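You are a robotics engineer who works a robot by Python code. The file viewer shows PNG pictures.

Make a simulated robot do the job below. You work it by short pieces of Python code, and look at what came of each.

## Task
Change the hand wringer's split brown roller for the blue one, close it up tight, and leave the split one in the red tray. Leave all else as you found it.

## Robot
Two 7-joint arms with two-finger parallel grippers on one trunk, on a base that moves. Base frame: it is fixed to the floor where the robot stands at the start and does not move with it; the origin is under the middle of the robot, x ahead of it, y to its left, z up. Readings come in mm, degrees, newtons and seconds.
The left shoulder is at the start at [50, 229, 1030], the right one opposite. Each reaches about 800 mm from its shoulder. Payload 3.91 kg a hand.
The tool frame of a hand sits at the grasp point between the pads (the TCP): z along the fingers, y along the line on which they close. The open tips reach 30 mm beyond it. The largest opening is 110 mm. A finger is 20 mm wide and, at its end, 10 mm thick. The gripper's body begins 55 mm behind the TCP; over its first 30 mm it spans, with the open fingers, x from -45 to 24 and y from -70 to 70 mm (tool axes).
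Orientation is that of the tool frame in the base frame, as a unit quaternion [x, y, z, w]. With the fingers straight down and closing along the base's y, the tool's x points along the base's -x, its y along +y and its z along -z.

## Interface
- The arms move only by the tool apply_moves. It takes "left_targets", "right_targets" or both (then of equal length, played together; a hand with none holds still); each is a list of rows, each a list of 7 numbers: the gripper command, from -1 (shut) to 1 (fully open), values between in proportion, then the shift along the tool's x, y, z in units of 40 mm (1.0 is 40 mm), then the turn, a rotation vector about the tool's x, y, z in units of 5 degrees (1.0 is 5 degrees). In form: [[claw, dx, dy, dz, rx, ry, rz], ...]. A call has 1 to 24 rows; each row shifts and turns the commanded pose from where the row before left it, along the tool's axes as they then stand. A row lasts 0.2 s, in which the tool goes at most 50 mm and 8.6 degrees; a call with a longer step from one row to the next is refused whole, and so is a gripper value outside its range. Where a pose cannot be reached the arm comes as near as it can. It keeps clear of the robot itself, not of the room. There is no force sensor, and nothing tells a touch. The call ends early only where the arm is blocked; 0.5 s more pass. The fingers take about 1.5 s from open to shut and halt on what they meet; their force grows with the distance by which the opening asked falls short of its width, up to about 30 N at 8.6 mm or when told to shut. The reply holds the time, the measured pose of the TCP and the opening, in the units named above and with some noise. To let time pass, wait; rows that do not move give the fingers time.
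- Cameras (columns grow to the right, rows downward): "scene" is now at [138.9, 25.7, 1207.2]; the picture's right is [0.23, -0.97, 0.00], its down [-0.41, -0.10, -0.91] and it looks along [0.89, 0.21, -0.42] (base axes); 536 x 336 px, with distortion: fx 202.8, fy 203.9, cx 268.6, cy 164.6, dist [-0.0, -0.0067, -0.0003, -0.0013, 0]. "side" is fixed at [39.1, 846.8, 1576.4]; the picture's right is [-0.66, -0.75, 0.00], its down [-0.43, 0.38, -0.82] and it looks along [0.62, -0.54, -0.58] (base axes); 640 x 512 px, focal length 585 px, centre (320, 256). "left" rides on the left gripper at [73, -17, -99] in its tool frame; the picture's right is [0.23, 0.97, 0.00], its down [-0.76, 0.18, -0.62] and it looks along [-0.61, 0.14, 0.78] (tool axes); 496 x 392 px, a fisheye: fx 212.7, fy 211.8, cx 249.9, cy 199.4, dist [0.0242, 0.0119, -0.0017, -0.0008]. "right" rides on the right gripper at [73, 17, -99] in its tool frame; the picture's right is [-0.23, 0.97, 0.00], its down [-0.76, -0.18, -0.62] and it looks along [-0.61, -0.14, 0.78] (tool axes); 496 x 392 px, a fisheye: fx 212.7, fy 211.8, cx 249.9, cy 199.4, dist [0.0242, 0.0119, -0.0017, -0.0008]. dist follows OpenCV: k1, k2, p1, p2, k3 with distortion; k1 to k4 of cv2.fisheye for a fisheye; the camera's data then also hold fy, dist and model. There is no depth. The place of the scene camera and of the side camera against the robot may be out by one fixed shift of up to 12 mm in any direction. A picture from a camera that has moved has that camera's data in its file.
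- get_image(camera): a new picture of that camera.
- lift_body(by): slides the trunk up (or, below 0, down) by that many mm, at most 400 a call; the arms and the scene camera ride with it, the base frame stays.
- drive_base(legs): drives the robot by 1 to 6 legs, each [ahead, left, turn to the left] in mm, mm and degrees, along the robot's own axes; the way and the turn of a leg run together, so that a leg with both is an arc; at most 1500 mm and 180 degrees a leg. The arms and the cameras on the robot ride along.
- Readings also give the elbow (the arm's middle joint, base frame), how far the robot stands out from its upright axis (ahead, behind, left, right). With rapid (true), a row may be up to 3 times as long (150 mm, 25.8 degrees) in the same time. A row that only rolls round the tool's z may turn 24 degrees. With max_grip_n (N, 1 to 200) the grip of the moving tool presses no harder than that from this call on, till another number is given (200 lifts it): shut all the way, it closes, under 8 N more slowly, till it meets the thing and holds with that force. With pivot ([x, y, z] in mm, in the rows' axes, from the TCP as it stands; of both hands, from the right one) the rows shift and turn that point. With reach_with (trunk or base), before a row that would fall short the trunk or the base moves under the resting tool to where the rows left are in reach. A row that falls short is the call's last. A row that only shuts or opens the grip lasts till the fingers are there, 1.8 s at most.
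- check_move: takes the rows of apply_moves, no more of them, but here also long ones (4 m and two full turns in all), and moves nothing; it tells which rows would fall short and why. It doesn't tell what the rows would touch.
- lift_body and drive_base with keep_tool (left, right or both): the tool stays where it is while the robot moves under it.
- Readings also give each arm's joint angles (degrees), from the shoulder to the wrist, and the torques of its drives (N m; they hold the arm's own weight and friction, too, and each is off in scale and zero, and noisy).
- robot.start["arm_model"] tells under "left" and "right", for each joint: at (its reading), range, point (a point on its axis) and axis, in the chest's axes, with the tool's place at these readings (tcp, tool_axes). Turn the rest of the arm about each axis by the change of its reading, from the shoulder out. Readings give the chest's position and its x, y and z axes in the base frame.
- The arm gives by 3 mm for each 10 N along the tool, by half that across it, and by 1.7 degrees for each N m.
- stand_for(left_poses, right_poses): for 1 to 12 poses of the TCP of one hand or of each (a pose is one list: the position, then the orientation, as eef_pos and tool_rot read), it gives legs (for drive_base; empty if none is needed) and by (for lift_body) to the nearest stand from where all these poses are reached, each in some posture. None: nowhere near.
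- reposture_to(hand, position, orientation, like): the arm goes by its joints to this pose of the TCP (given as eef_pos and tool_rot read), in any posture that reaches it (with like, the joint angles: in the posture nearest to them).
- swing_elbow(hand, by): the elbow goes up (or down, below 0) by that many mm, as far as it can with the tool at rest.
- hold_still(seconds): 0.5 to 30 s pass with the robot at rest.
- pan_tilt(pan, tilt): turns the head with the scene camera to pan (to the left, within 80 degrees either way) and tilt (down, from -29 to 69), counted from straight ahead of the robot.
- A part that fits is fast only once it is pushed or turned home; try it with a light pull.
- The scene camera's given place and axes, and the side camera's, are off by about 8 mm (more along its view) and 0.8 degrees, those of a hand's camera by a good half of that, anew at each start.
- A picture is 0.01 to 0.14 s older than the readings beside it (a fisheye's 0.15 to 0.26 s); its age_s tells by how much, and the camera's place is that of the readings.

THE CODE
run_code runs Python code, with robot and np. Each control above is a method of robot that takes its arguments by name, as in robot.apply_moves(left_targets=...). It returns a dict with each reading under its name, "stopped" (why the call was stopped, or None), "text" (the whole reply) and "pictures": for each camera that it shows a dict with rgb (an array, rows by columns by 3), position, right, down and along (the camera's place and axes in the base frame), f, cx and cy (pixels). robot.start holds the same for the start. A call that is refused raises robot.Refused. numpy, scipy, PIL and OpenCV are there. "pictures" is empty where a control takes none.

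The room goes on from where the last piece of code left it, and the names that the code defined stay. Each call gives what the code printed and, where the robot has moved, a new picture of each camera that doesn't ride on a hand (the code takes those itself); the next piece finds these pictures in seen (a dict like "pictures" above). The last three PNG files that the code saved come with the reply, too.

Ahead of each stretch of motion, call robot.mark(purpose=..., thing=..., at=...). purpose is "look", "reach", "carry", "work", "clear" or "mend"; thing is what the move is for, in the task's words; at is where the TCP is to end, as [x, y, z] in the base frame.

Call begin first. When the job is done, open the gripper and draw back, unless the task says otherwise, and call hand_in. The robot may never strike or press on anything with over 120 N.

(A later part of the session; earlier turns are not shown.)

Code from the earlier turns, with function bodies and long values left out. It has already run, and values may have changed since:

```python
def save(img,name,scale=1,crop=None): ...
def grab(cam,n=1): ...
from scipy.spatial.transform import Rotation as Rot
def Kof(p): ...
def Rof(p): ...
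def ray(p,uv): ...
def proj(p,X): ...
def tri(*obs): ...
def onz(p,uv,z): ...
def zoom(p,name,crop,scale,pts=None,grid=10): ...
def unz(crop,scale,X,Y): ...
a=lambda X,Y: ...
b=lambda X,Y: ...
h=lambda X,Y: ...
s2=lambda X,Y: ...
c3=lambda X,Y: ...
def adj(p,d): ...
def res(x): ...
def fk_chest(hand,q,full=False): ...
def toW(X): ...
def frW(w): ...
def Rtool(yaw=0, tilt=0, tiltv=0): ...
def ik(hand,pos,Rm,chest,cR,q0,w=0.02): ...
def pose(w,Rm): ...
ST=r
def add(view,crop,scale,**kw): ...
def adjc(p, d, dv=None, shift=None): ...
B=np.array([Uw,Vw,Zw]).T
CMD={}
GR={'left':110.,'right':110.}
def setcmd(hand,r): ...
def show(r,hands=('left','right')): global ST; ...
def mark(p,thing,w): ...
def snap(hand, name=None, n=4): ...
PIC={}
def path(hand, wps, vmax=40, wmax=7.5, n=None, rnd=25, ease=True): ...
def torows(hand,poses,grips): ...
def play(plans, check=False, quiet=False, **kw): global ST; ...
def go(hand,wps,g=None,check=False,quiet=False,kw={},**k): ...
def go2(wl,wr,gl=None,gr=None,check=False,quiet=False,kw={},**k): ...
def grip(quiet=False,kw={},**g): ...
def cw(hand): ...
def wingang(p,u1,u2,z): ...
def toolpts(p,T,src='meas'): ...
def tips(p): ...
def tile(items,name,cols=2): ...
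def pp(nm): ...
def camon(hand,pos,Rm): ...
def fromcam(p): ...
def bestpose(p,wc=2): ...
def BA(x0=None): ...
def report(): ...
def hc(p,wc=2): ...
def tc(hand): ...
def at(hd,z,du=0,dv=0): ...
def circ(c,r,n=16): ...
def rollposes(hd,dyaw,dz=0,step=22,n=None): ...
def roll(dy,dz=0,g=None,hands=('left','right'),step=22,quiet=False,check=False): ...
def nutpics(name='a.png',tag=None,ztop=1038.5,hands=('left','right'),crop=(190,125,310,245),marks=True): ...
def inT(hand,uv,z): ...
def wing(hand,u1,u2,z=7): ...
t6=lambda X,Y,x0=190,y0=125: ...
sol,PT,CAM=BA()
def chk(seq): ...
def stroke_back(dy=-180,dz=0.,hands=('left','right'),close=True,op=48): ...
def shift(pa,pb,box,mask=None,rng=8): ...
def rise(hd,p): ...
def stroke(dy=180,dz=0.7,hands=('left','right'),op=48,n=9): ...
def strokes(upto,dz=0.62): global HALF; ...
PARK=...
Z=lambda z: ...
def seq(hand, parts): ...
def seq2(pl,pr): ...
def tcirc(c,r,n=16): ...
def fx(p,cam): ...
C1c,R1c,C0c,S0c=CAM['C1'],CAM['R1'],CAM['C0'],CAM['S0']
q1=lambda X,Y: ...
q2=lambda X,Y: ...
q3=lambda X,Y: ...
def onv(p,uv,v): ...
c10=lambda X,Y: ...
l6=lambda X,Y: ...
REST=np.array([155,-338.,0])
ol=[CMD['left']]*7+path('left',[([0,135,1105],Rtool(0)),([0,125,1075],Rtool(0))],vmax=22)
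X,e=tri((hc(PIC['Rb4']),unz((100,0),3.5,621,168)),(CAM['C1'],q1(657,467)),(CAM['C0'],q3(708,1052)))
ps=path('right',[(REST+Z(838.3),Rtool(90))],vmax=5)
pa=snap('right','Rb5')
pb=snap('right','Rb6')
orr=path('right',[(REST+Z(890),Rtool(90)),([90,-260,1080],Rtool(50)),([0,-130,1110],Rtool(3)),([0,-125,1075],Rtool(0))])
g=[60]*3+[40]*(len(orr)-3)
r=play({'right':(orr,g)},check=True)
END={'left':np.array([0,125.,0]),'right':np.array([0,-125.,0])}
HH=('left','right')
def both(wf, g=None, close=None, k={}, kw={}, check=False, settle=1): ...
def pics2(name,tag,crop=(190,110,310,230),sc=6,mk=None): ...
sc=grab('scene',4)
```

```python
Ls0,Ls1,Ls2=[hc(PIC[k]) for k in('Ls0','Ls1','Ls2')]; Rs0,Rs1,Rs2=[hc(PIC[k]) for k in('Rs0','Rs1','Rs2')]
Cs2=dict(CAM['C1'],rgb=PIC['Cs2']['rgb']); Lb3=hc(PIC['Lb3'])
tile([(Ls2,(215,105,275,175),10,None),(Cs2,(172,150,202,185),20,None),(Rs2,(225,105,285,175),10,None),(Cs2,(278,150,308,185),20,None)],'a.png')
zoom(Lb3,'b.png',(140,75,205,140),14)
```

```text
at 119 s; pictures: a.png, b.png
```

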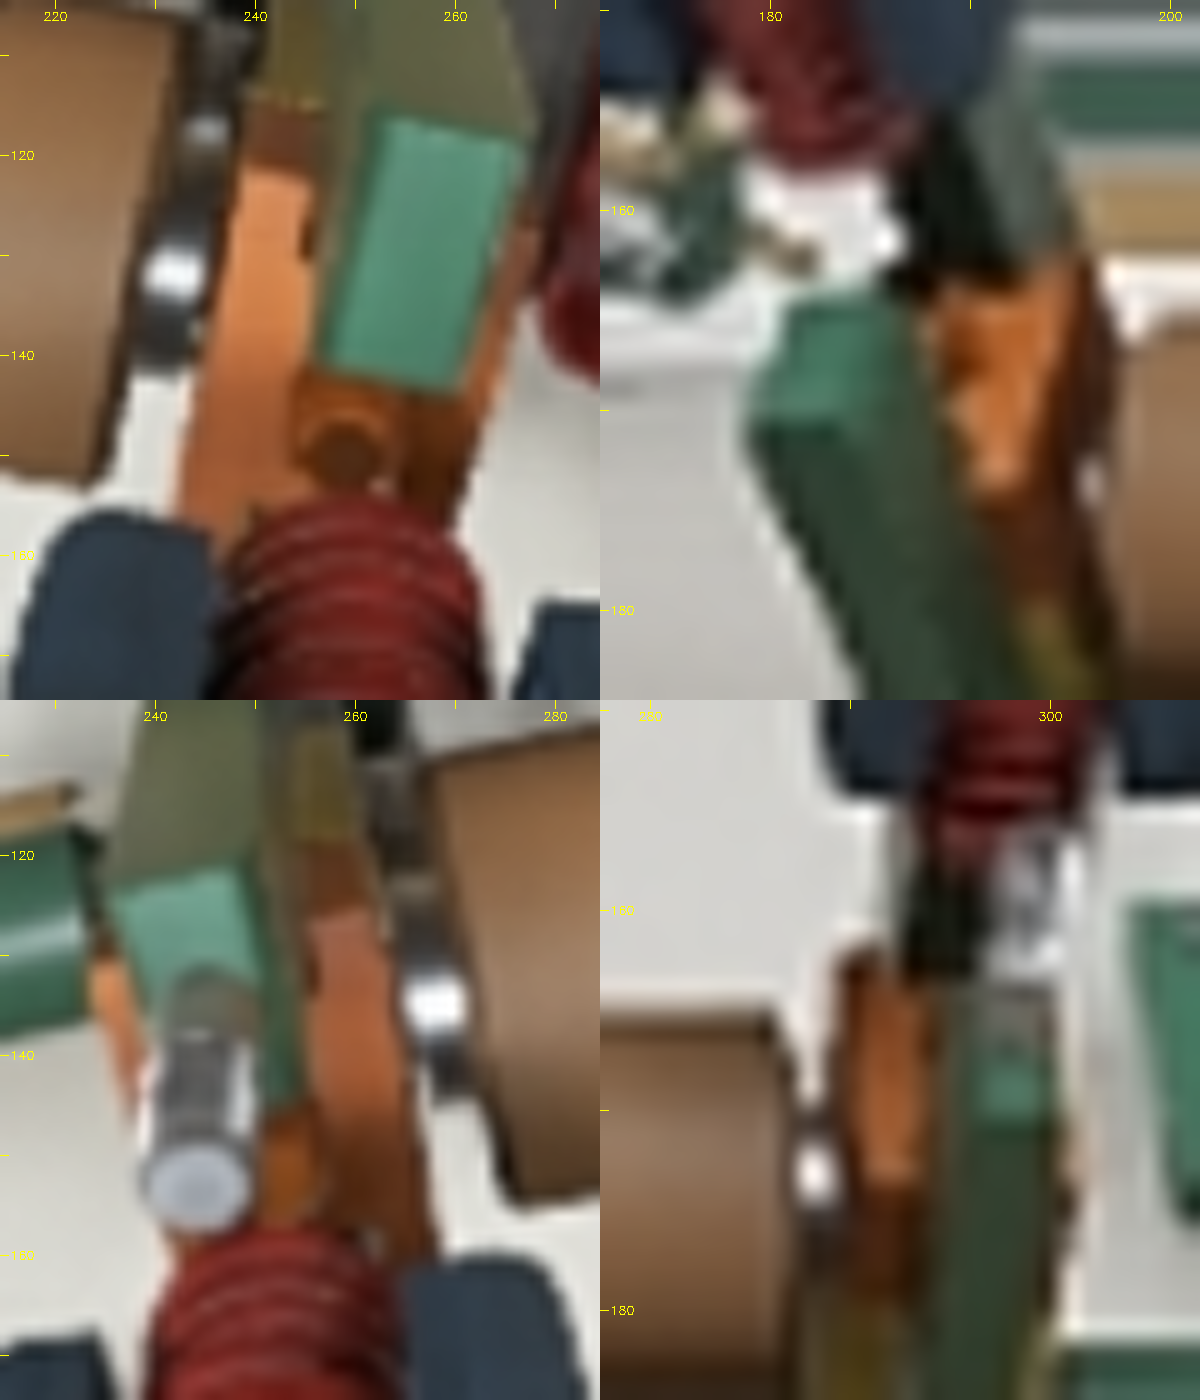

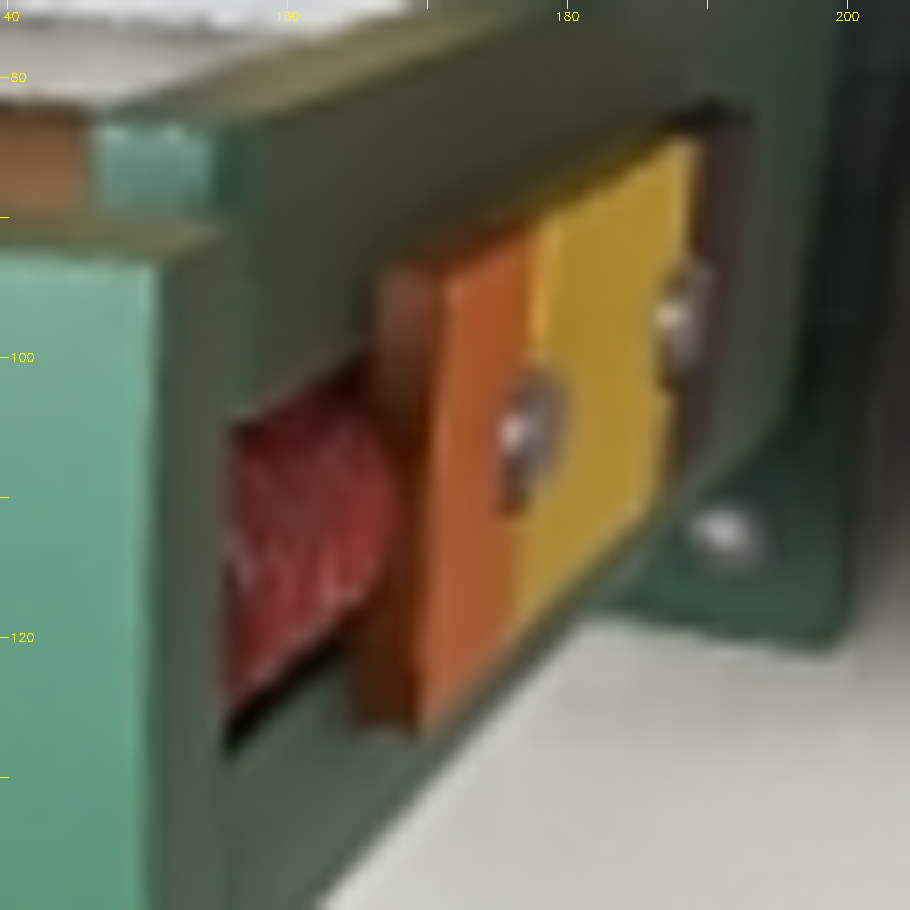

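```python
l2=lambda X,Y:unz((215,105),10,X,Y); cl=lambda X,Y:unz((172,150),20,X-600,Y); r2=lambda X,Y:unz((225,105),10,X,Y-700); cr=lambda X,Y:unz((278,150),20,X-600,Y-700)
lb=lambda X,Y:unz((140,75),14,X,Y); l0=lambda X,Y:unz((170,80),6.5,X,Y); l1=lambda X,Y:unz((190,110),6,X,Y); r1=lambda X,Y:unz((190,110),6,X-720,Y)
def T(nm,*ob):
    X,e=tri(*ob); print(nm,toW(X),e); return toW(X)
T('L inner flange front top',(Ls2,l2(241,166)),(Cs2,cl(1030,492)),(Ls0,l0(457,230)),(Ls1,l1(277,167)))
T('R inner flange front top',(Rs2,r2(371,908)),(Cs2,cr(858,1185)),(Rs0,l0(598,263)),(Rs1,r1(1170,190)))
T('L inner flange back top',(Cs2,cl(1086,256)),(Ls0,l0(413,472)))
T('R inner flange back top',(Cs2,cr(838,950)),(Rs0,l0(638,488)))
T('L post top front in',(Ls2,l2(368,113)),(Cs2,cl(850,425)),(Lb3,lb(88,120)))
T('L post top front out',(Ls2,l2(533,138)),(Cs2,cl(748,425)))
T('peg top L',(Ls2,l2(350,455)),(Cs2,cl(955,335)))
T('outer flange front top',(Lb3,lb(447,280)),(S0c,c10(388,597)))
T('outer flange back top',(Lb3,lb(420,735)),(S0c,c10(222,512)))
print('post corners',[toW(onz(Ls2,l2(*u),1013.5)) for u in[(368,113),(533,138),(310,372),(465,395),(388,117),(330,372)]])
print('peg',[toW(onz(Ls2,l2(*u),990)) for u in[(350,455),(310,452),(390,458)]])
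# roller silhouettes: distance of the rays from the axis
def raxis(p,uv,z0=961.):
    d=ray(p,uv)@B; o=toW(p['position'])-[0,0,z0]; n=np.array([d[2],0,-d[0]]); n/=np.linalg.norm(n); t=-(o[0]*d[0]+o[2]*d[2])/(d[0]**2+d[2]**2)
    return round(float(o@n),1),round(float(o[1]+t*d[1]),1)
print('roller',raxis(Ls0,l0(417,152)),raxis(Ls0,l0(364,433)),raxis(Rs0,l0(632,178)),raxis(Rs0,l0(684,452)),raxis(Cs2,cr(775,1012)),raxis(Cs2,unz((160,120),8,660,518)))
print('collar',raxis(Ls0,l0(422,362)),raxis(Ls0,l0(392,358)),raxis(Rs0,l0(625,385)),raxis(Rs0,l0(657,380)))
```

```text
L inner flange front top [-17.4 111.7 980.5] [array([-0.3, -0.4]), array([-0.2,  0.1]), array([-0.1,  0.7]), array([-0.1, -0.1])]
R inner flange front top [ -19.3 -111.6  984.3] [array([ 0.3, -0.9]), array([0.1, 0. ]), array([-0.2,  0.7]), array([0.3, 0.3])]
L inner flange back top [ 19.2 112.9 982.5] [array([ 0.1, -0.1]), array([ 0.2, -0.1])]
R inner flange back top [  15.6 -112.   987.1] [array([0.1, 0. ]), array([0.3, 0. ])]
L post top front in [ -32.8  119.2 1009.2] [array([ 0. , -1.1]), array([-0. , -0.1]), array([0. , 0.7])]
L post top front out [ -32.3  130.8 1008.2] [array([-0.6,  0.2]), array([-0.2,  0.1])]
peg top L [  8.3 126.9 979.7] [array([-0.3,  0.2]), array([-0.1,  0.1])]
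outer flange front top [-19.3 137.  984. ] [array([-0.5, -0.5]), array([-0.5,  0.1])]
outer flange back top [ 18.3 138.  984.3] [array([-0.1, -0.1]), array([-0.1, -0. ])]
post corners [array([ -33.2,  119.1, 1013.5]), array([ -34. ,  130.4, 1013.5]), array([ -13.4,  119.4, 1013.5]), array([ -14.1,  130.7, 1013.5]), array([ -33.2,  120.5, 1013.5]), array([ -13.7,  120.8, 1013.5])]
peg [array([  3.3, 126.1, 990. ]), array([  3.8, 122.7, 990. ]), array([  2.8, 129.5, 990. ])]
roller (22.7, 103.5) (-22.3, 104.3) (24.7, -103.5) (-21.2, -104.0) (-22.1, -104.9) (24.1, 2.1)
collar (-9.5, 111.0) (-9.8, 106.3) (-8.5, -111.4) (-8.7, -106.1)
at 119 s; pictures: none, as the robot has not moved
```

```python
SG={'left':1,'right':-1}
def way_out(hd,spot,z0,zend): return [([([0,SG[hd]*185,z0+8],Rtool(0)),(spot+Z(930),Rtool(0)),(spot+Z(zend+12),Rtool(0))],dict(rnd=40)),([(spot+Z(zend),Rtool(0))],dict(vmax=6,ease=False))]
wf=lambda hd:way_out(hd,PARK[hd]['spring'],1062,841.7)
r=both(wf,0,check=True)
if 'every row' in r['text']:
    mark('carry','springs',PARK['right']['spring']+Z(841.7))
    both(wf,0,close=34)
    pics2('a.png','s3',crop=(190,120,310,240))
    for hd in HH: print(hd,shift(PIC[hd[0].upper()+'s2'],PIC[hd[0].upper()+'s3'],(240,172,262,196)))
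```

```text
every row is in reach
left W [-103.1  310.8  841.8] err [-0.1  0.8  0.1] [0.12 0.11 0.16] w 34.1 q [  80   81 -107  119 -105   67 -138] tq [7.4, 0.5, 5.9, 1.36, -0.02, 0.04, 0.01]
right W [ -84.7 -319.2  840.3] err [ 0.3  0.8 -1.4] [-0.1   0.24  0.05] w 34.7 q [  95   59 -125  119   76  -62   62] tq [10.44, -1.18, 6.76, 0.67, 0.23, -0.04, -0.03]
t 122.2 chest [-441.5  -52.9 1170.3]
left (array([0.6, 0.2]), np.float32(11.479845))
right (array([ 1.8, -3.6]), np.float32(19.298962))
at 122 s; pictures: scene, side, a.png
```

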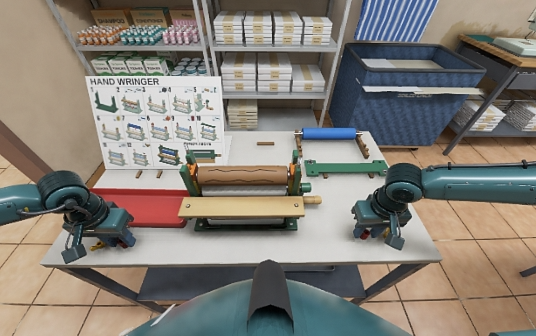

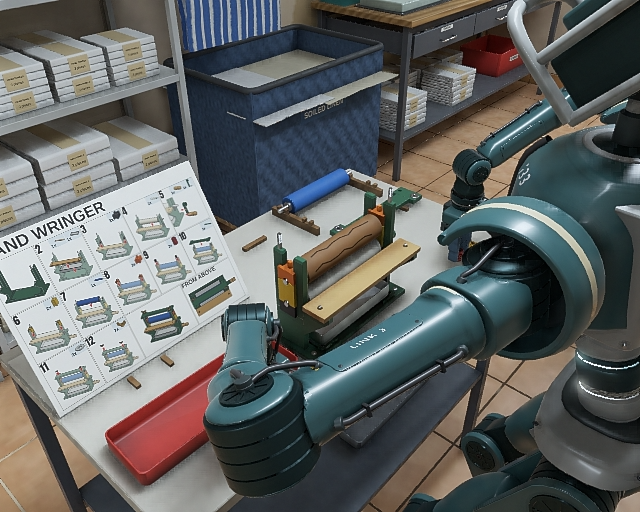

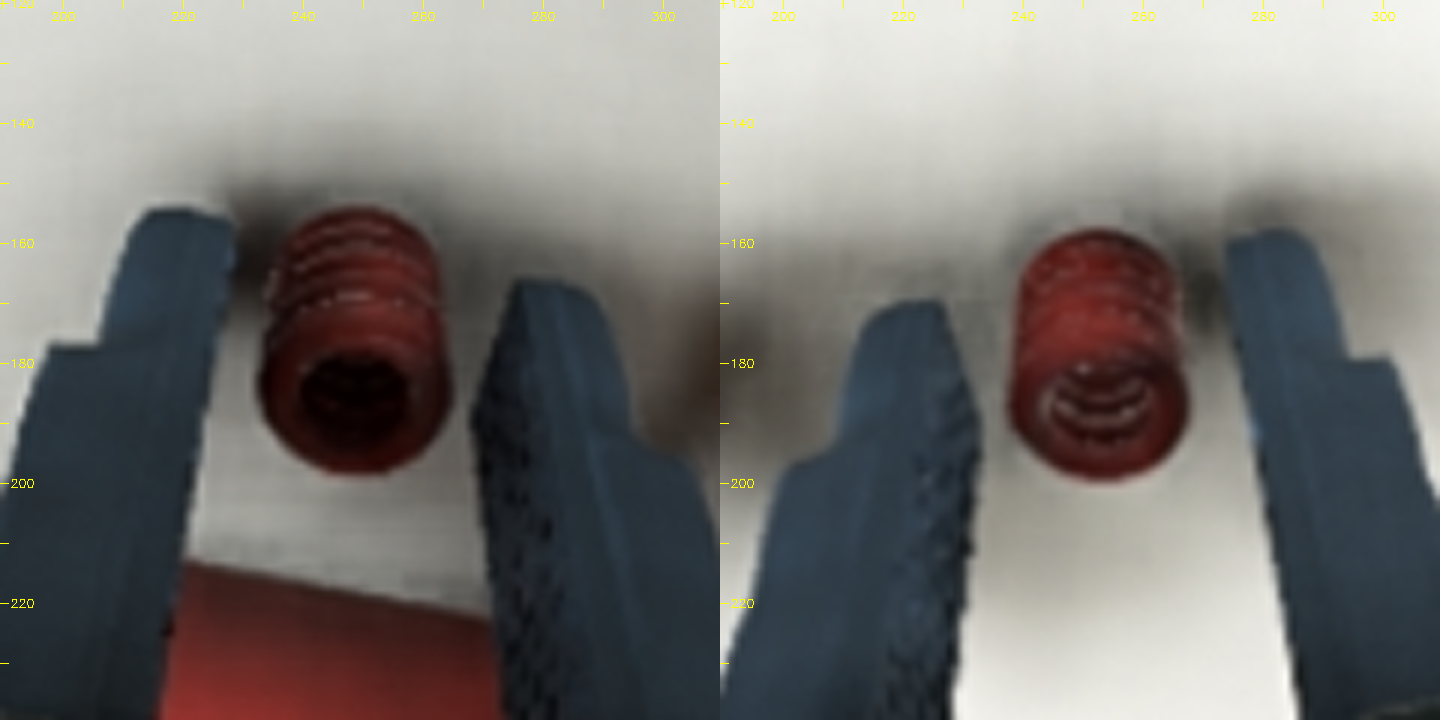

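```python
def way_in(hd,spot,zup,zh): return [([(spot+Z(zup),Rtool(0)),([-10,SG[hd]*195,zh+12],Rtool(0)),([0,SG[hd]*125,zh+12],Rtool(0)),(END[hd]+Z(zh),Rtool(0))],dict(rnd=35))]
wf=lambda hd:[([(PARK[hd]['spring']+Z(900),Rtool(0)),([-10,SG[hd]*190,1085],Rtool(0)),([0,SG[hd]*125,1082],Rtool(0)),(END[hd]+Z(1035),Rtool(0))],dict(rnd=35))]
r=both(wf,34,check=True)
if 'every row' in r['text']:
    mark('reach','orange bearing blocks',END['right']+Z(1014))
    both(wf,[34]*4+[23])
    pics2('a.png','k0',crop=(200,110,300,210),sc=7.2,mk=lambda hd:circ(END[hd]+Z(996),4)+circ(END[hd]+Z(984),4))
    sd=grab('side',4); zoom(sd,'b.png',(250,170,420,330),6)
```

```text
every row is in reach
left W [   1.7  126.1 1035.6] err [1.7 1.1 0.6] [ 0.11 -0.12  0.16] w 22.6 q [ 101   46  -94  107  -81   92 -118] tq [13.28, -0.88, 6.8, -0.74, -0.07, -0.04, -0.01]
right W [  -0.3 -123.4 1034.8] err [-0.3  1.6 -0.2] [0.   0.   0.05] w 22.7 q [ 110   24 -106   99  108  -81   69] tq [14.16, 0.41, 7.33, -2.07, 0.17, 0.05, 0.02]
t 125.0 chest [-442.1  -51.6 1168.8]
at 125 s; pictures: scene, side, a.png, b.png
```

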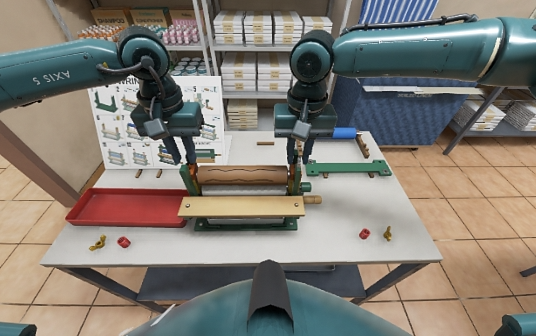

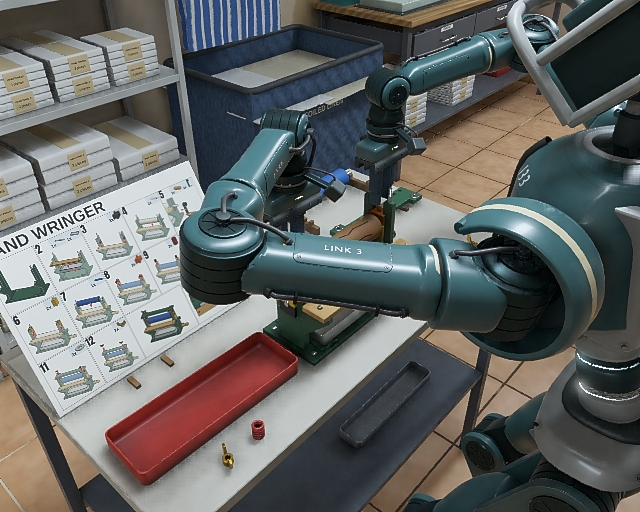

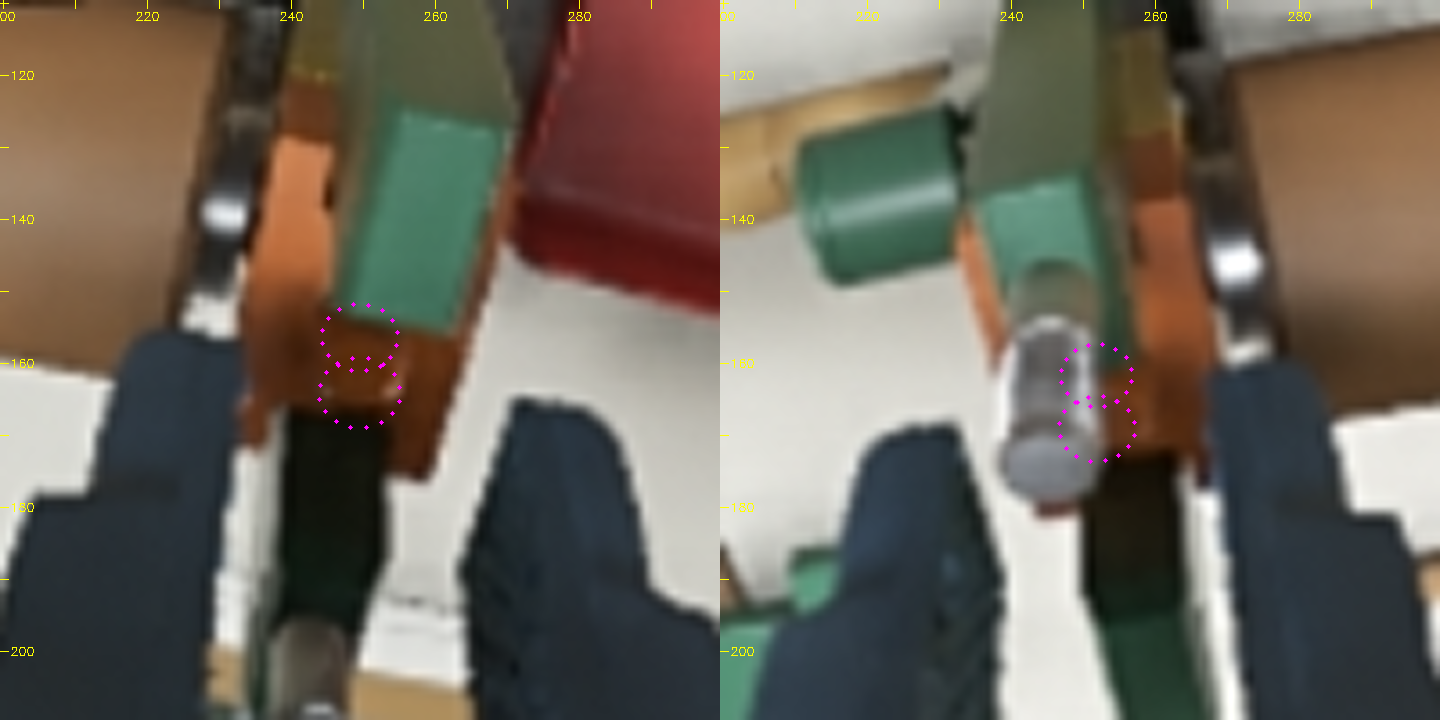

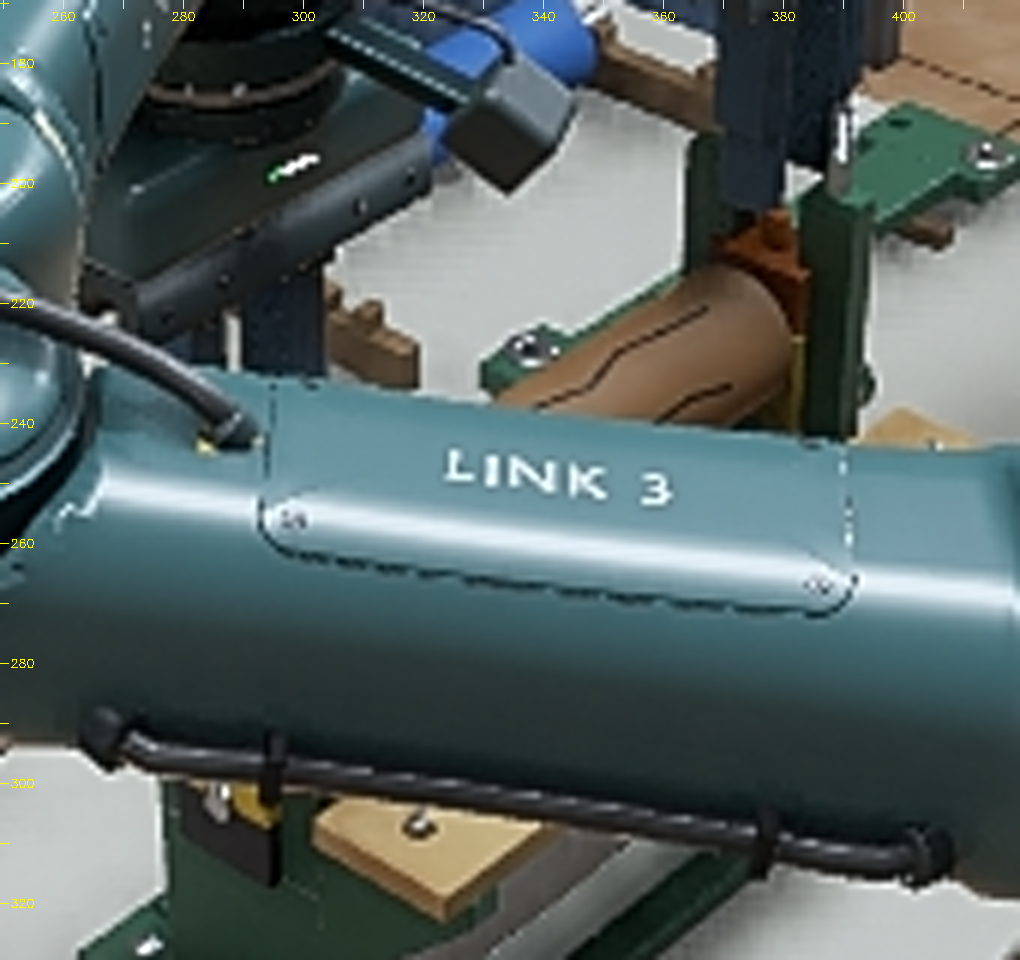

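```python
both(lambda hd:[([(END[hd]+Z(1013.5),Rtool(0))],dict(vmax=12))],23,close=0)
pics2('a.png','k1',crop=(200,115,300,215),sc=7.2)
if all(5<ST[hd+'_width']<13 for hd in HH):
    mark('carry','orange bearing blocks',END['right']+Z(1100))
    both(lambda hd:[([(END[hd]+Z(1050),Rtool(0))],dict(vmax=8))],0)
    pics2('b.png','k2',crop=(200,115,300,215),sc=7.2)
    sc=grab('scene',4); zoom(sc,'c.png',(160,120,330,200),8)
```

```text
left W [  -0.1  125.5 1014.4] err [-0.1  0.5  0.9] [ 0.11 -0.12  0.16] w 8.6 q [  99   46  -95  108  -84   90 -118] tq [13.5, -0.9, 6.87, -0.87, -0.04, 0.0, 0.0]
right W [  -1.  -124.2 1013. ] err [-1.   0.8 -0.5] [0.   0.   0.05] w 8.6 q [ 109   24 -108   99  106  -78   70] tq [14.13, -0.61, 7.42, -2.17, 0.2, 0.02, -0.01]
t 126.9 chest [-440.6  -51.4 1170.6]
left W [   0.1  124.7 1052.4] err [ 0.1 -0.3  2.4] [ 0.11 -0.12  0.16] w 8.6 q [ 102   45  -92  106  -80   94 -118] tq [13.84, -1.47, 6.96, -1.25, -0.07, -0.05, -0.01]
right W [  -0.  -123.1 1047.2] err [-0.   1.9 -2.8] [ 0.    0.   -0.07] w 8.6 q [ 112   24 -105   98  109  -82   69] tq [14.37, -0.12, 7.68, -2.25, 0.16, 0.28, -0.05]
t 128.8 chest [-440.6  -51.5 1170.6]
at 129 s; pictures: scene, side, a.png, b.png, c.png
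```

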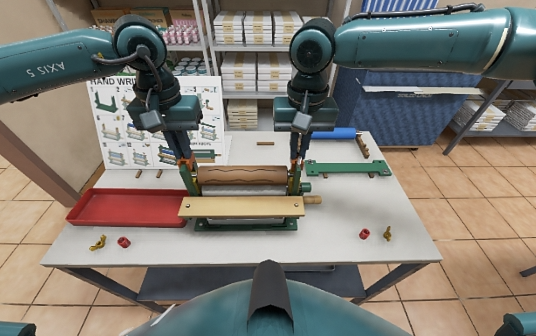

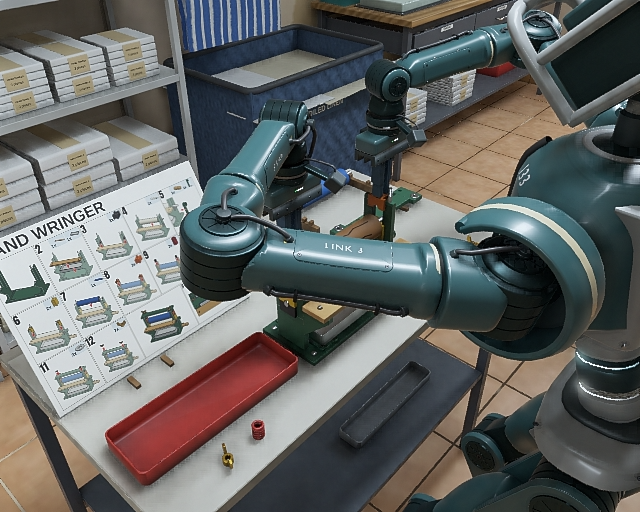

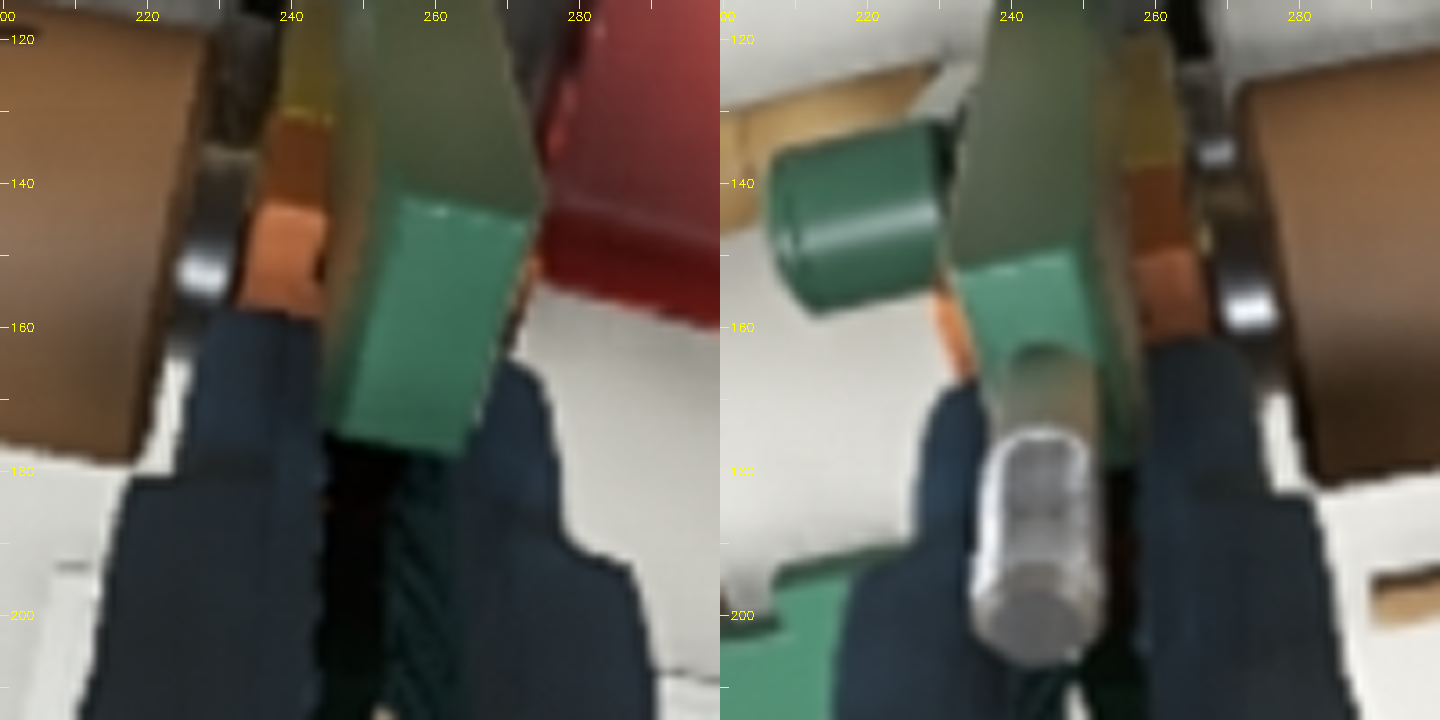

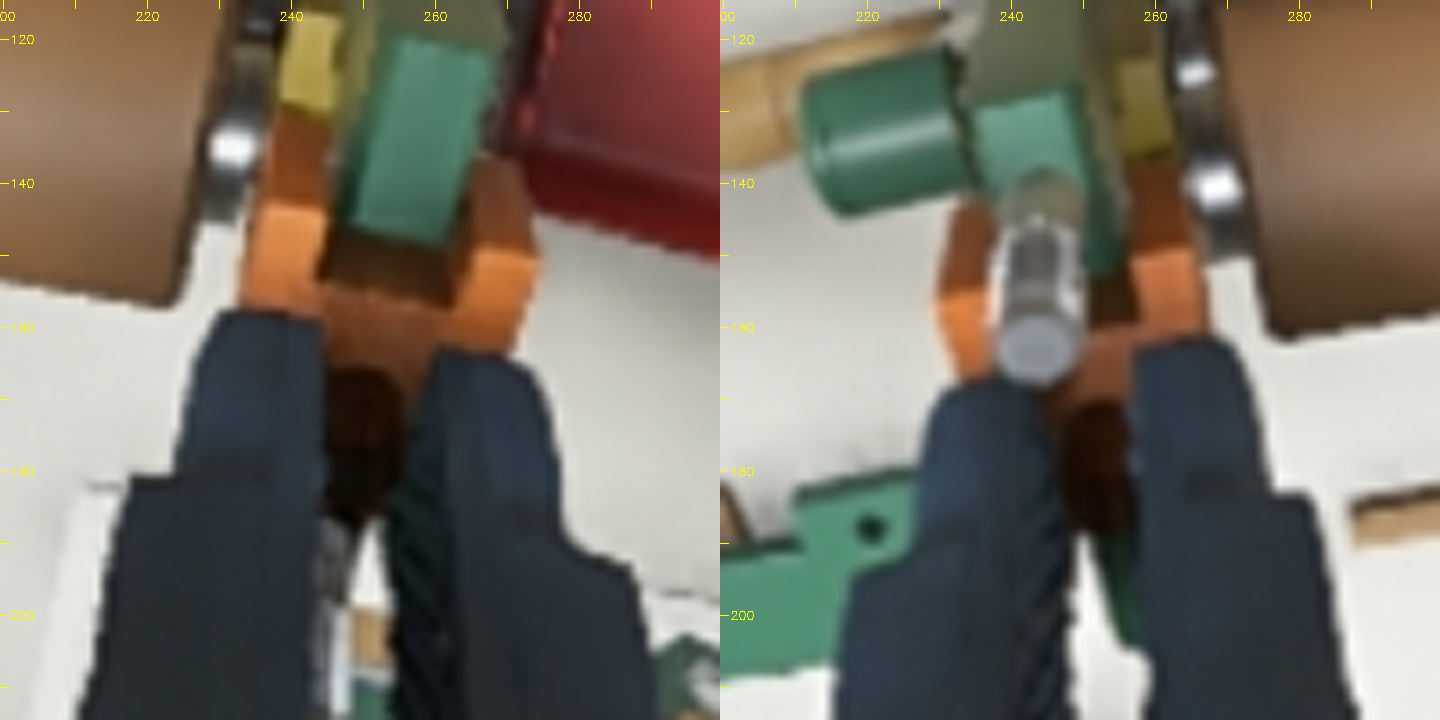

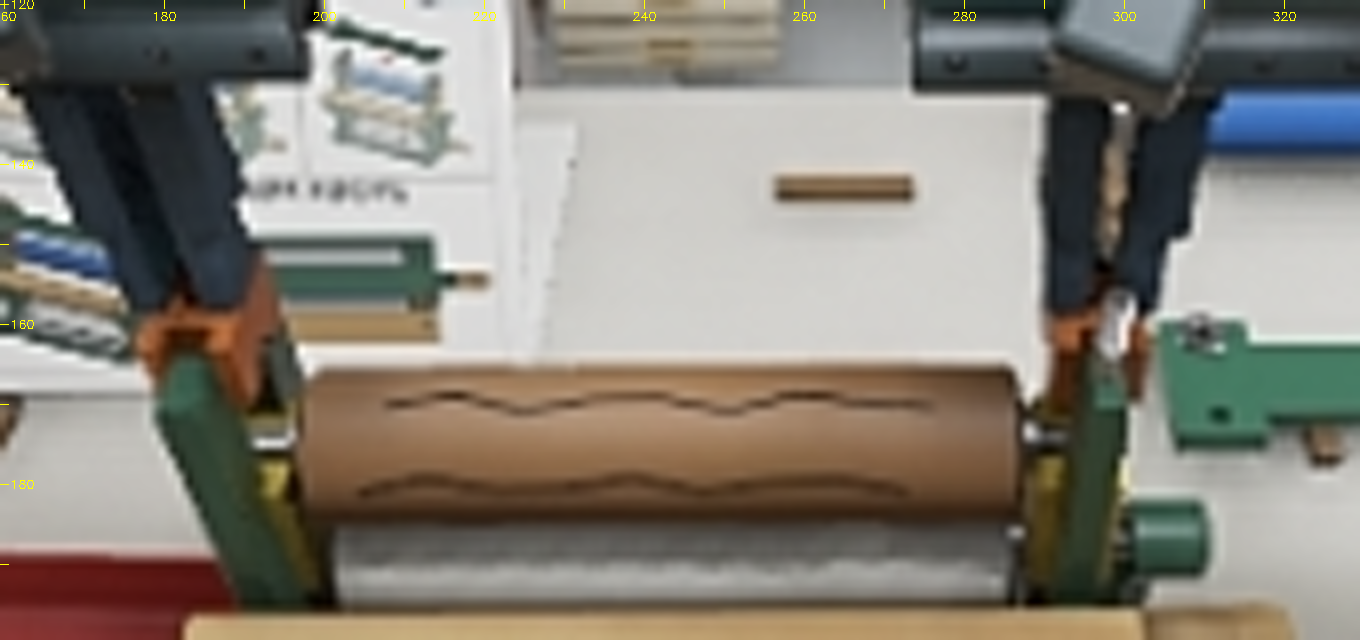

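```python
both(lambda hd:[([(END[hd]+Z(1070),Rtool(0))],dict(vmax=9))],0)
pics2('a.png','k3',crop=(200,100,300,200),sc=7.2)
wf=lambda hd:[([(END[hd]+Z(1108),Rtool(0)),([0,SG[hd]*200,1105],Rtool(0)),(PARK[hd]['block']+Z(960),Rtool(0)),(PARK[hd]['block']+Z(868),Rtool(0))],dict(rnd=12,vmax=32)),([(PARK[hd]['block']+Z(855.7),Rtool(0))],dict(vmax=6,ease=False))]
r=both(wf,0,check=True)
if 'every row' in r['text']:
    mark('carry','orange bearing blocks',PARK['right']['block']+Z(855.7))
    both(wf,0,close=24)
    pics2('b.png','k4',crop=(200,115,300,215),sc=7.2)
    sc=grab('scene',4); PIC['Ck4']=sc; zoom(sc,'c.png',(160,120,330,220),8)
```

```text
left W [  -1.3  126.4 1070.9] err [-1.3  1.4  0.9] [ 0.11 -0.01  0.16] w 8.6 q [ 104   45  -91  106  -78   96 -118] tq [14.19, -1.68, 7.11, -1.67, -0.01, 0.04, 0.03]
right W [  -0.1 -125.5 1069.2] err [-0.1 -0.5 -0.8] [0.   0.   0.05] w 8.6 q [ 113   25 -103   97  111  -84   68] tq [14.26, -0.43, 7.38, -2.67, 0.2, 0.01, 0.01]
t 130.0 chest [-440.6  -51.4 1170.6]
every row is in reach
left W [-101.6  246.9  856. ] err [1.4 1.9 0.3] [ 0.11 -0.01  0.16] w 24.0 q [  83   74 -108  125 -107   71 -125] tq [8.31, 0.08, 5.51, 1.65, -0.05, -0.01, 0.02]
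right W [ -83.9 -253.7  854.7] err [ 1.1  1.3 -1. ] [ 0.    0.   -0.07] w 23.7 q [  95   49 -122  121   78  -64   73] tq [11.9, -0.45, 6.55, 0.65, 0.22, -0.01, 0.0]
t 134.4 chest [-441.9  -51.1 1168.1]
at 134 s; pictures: scene, side, a.png, b.png, c.png
```

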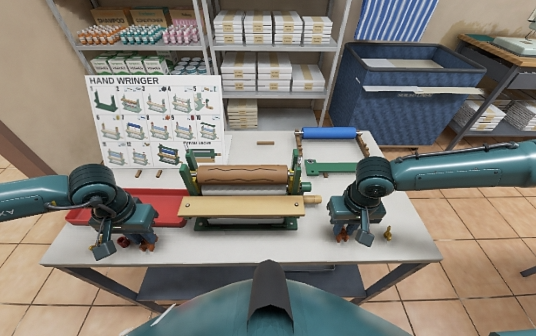

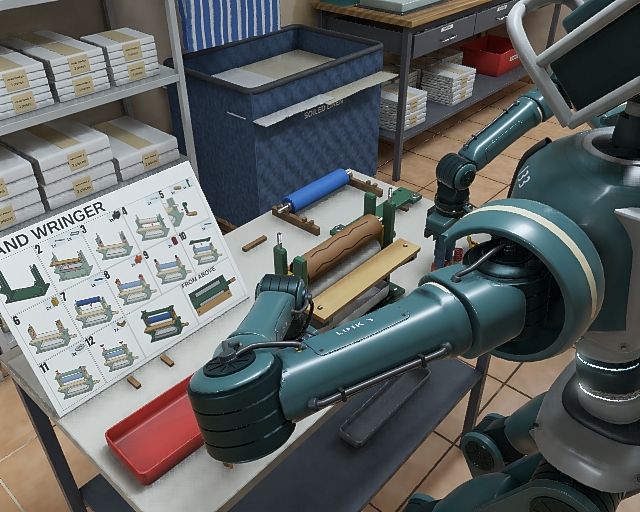

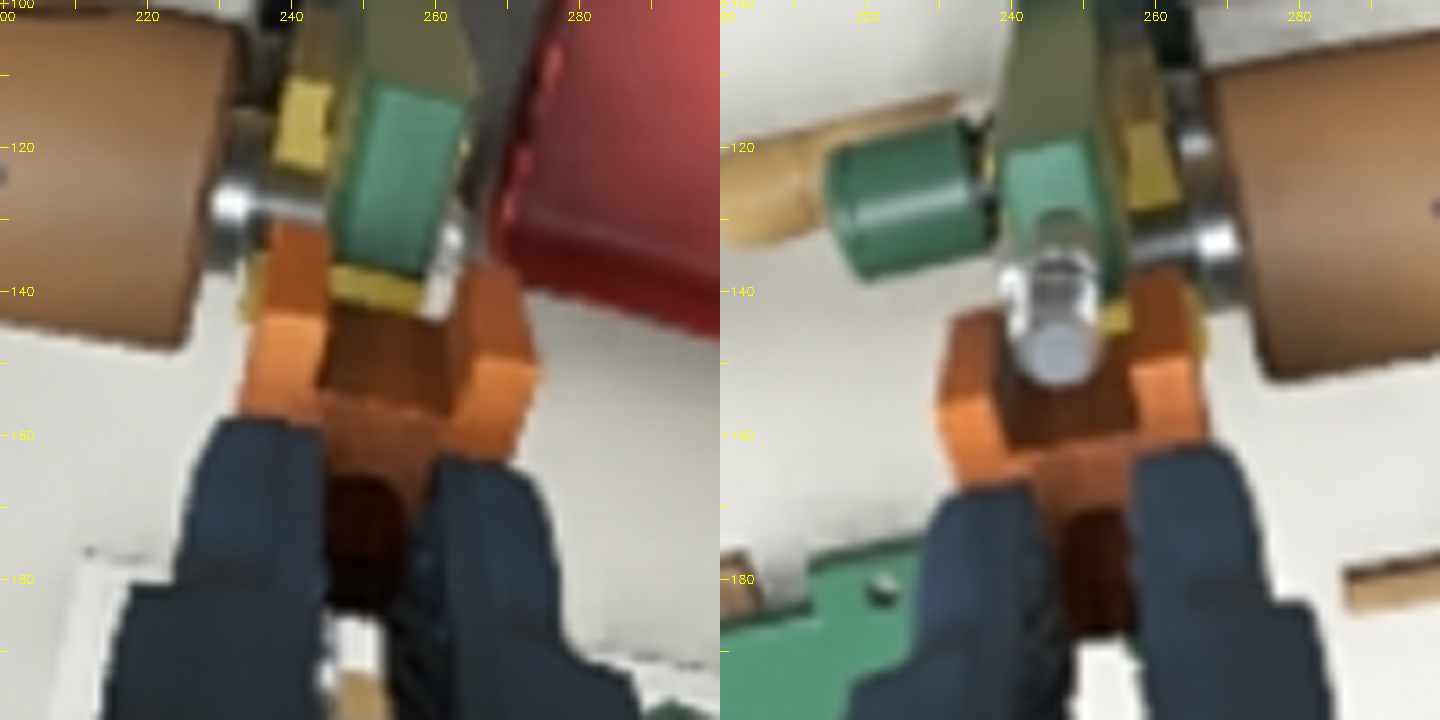

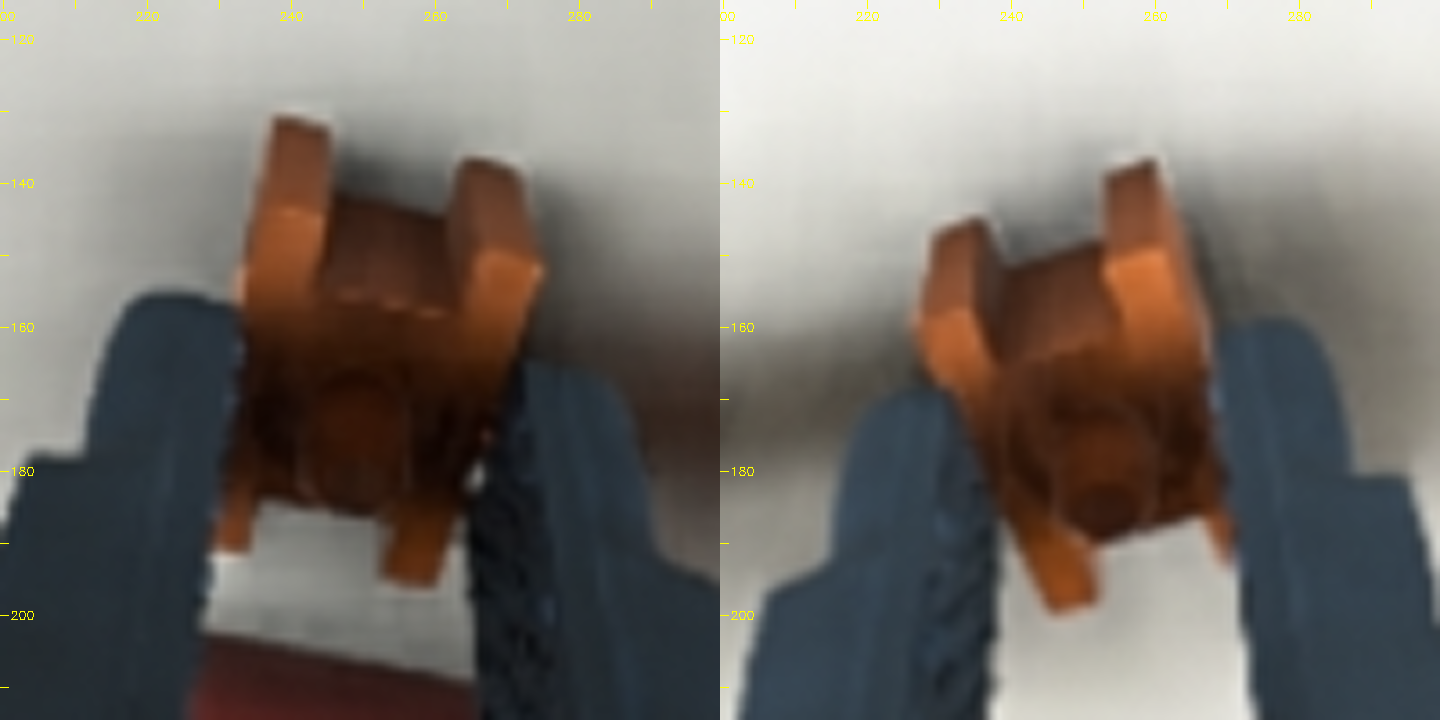

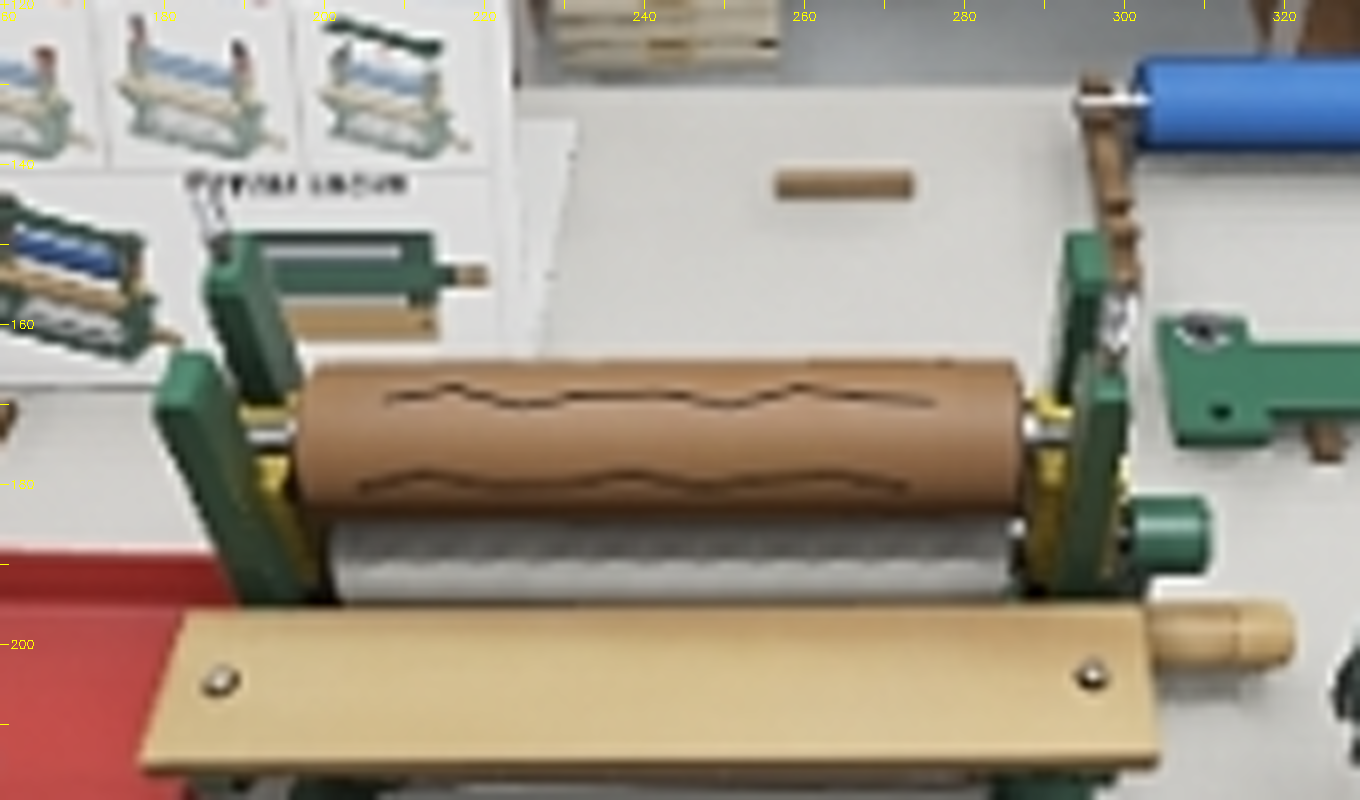

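```python
BLUE=np.array([336,-309,835.])
def bluepose(t,short=16,back=0):
    Rm=Rtool(90,t); return BLUE-(short+back)*(B.T@Rm[:,2]),Rm
ch=frW([-441.3,-52,1170]); cR=Rot.from_euler('z',6.1,degrees=True).as_matrix()
for t in(20,30,40):
    w,Rm=bluepose(t)
    print(t,robot.stand_for(right_poses=[pose(w,Rm)])['text'].replace('\n',' '))
w,Rm=bluepose(25)
print(robot.stand_for(right_poses=[pose(w,Rm),pose([0,0,980],Rtool(90)),pose(REST+Z(838),Rtool(90)),pose(PARK['right']['nut']+Z(835),Rtool(0))],left_poses=[pose([0,0,980],Rtool(90)),pose([0,320,860],Rtool(90)),pose([23,125,1100],Rtool(90))])['text'])
for dth in(0,10,15,20):
  for dz in(0,-80,-150):
    out=[]
    for t in(20,25,30,35,40):
        w,Rm=bluepose(t); c2=Rot.from_euler('z',6.1+dth,degrees=True).as_matrix()
        sh=ch+Z(dz)+c2@np.array([50,-229,0]); out.append(round(float(np.linalg.norm(frW(w)-190*Rm[:,2]-sh))))
    print(dth,dz,out)
print(ST['stands out'])
p=PIC['Rk4']; save(p['rgb'],'a.png',2)
sd=grab('side',3); zoom(sd,'b.png',(340,300,640,512),4)
```

```text
20 legs: [[1200.0, 0.0, 0.0], [0.0, 0.0, -15.0]] by: -100.0
30 legs: [[-75.0, -150.0, 0.0], [0.0, 0.0, 60.0]] by: -100.0
40 legs: [[-75.0, -150.0, 0.0], [0.0, 0.0, 60.0]] by: -200.0
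legs: None
by: None
0 0 [676, 661, 648, 635, 625]
0 -80 [664, 648, 633, 619, 607]
0 -150 [661, 644, 628, 613, 600]
10 0 [638, 624, 610, 598, 588]
10 -80 [625, 610, 595, 581, 569]
10 -150 [622, 606, 590, 575, 561]
15 0 [621, 606, 593, 581, 571]
15 -80 [607, 592, 577, 563, 551]
15 -150 [604, 588, 572, 557, 543]
20 0 [604, 590, 577, 565, 555]
20 -80 [590, 575, 560, 547, 535]
20 -150 [587, 571, 555, 540, 526]
[405.0, 295.0, 587.0, 520.0]
at 134 s; pictures: scene, side, a.png, b.png
```

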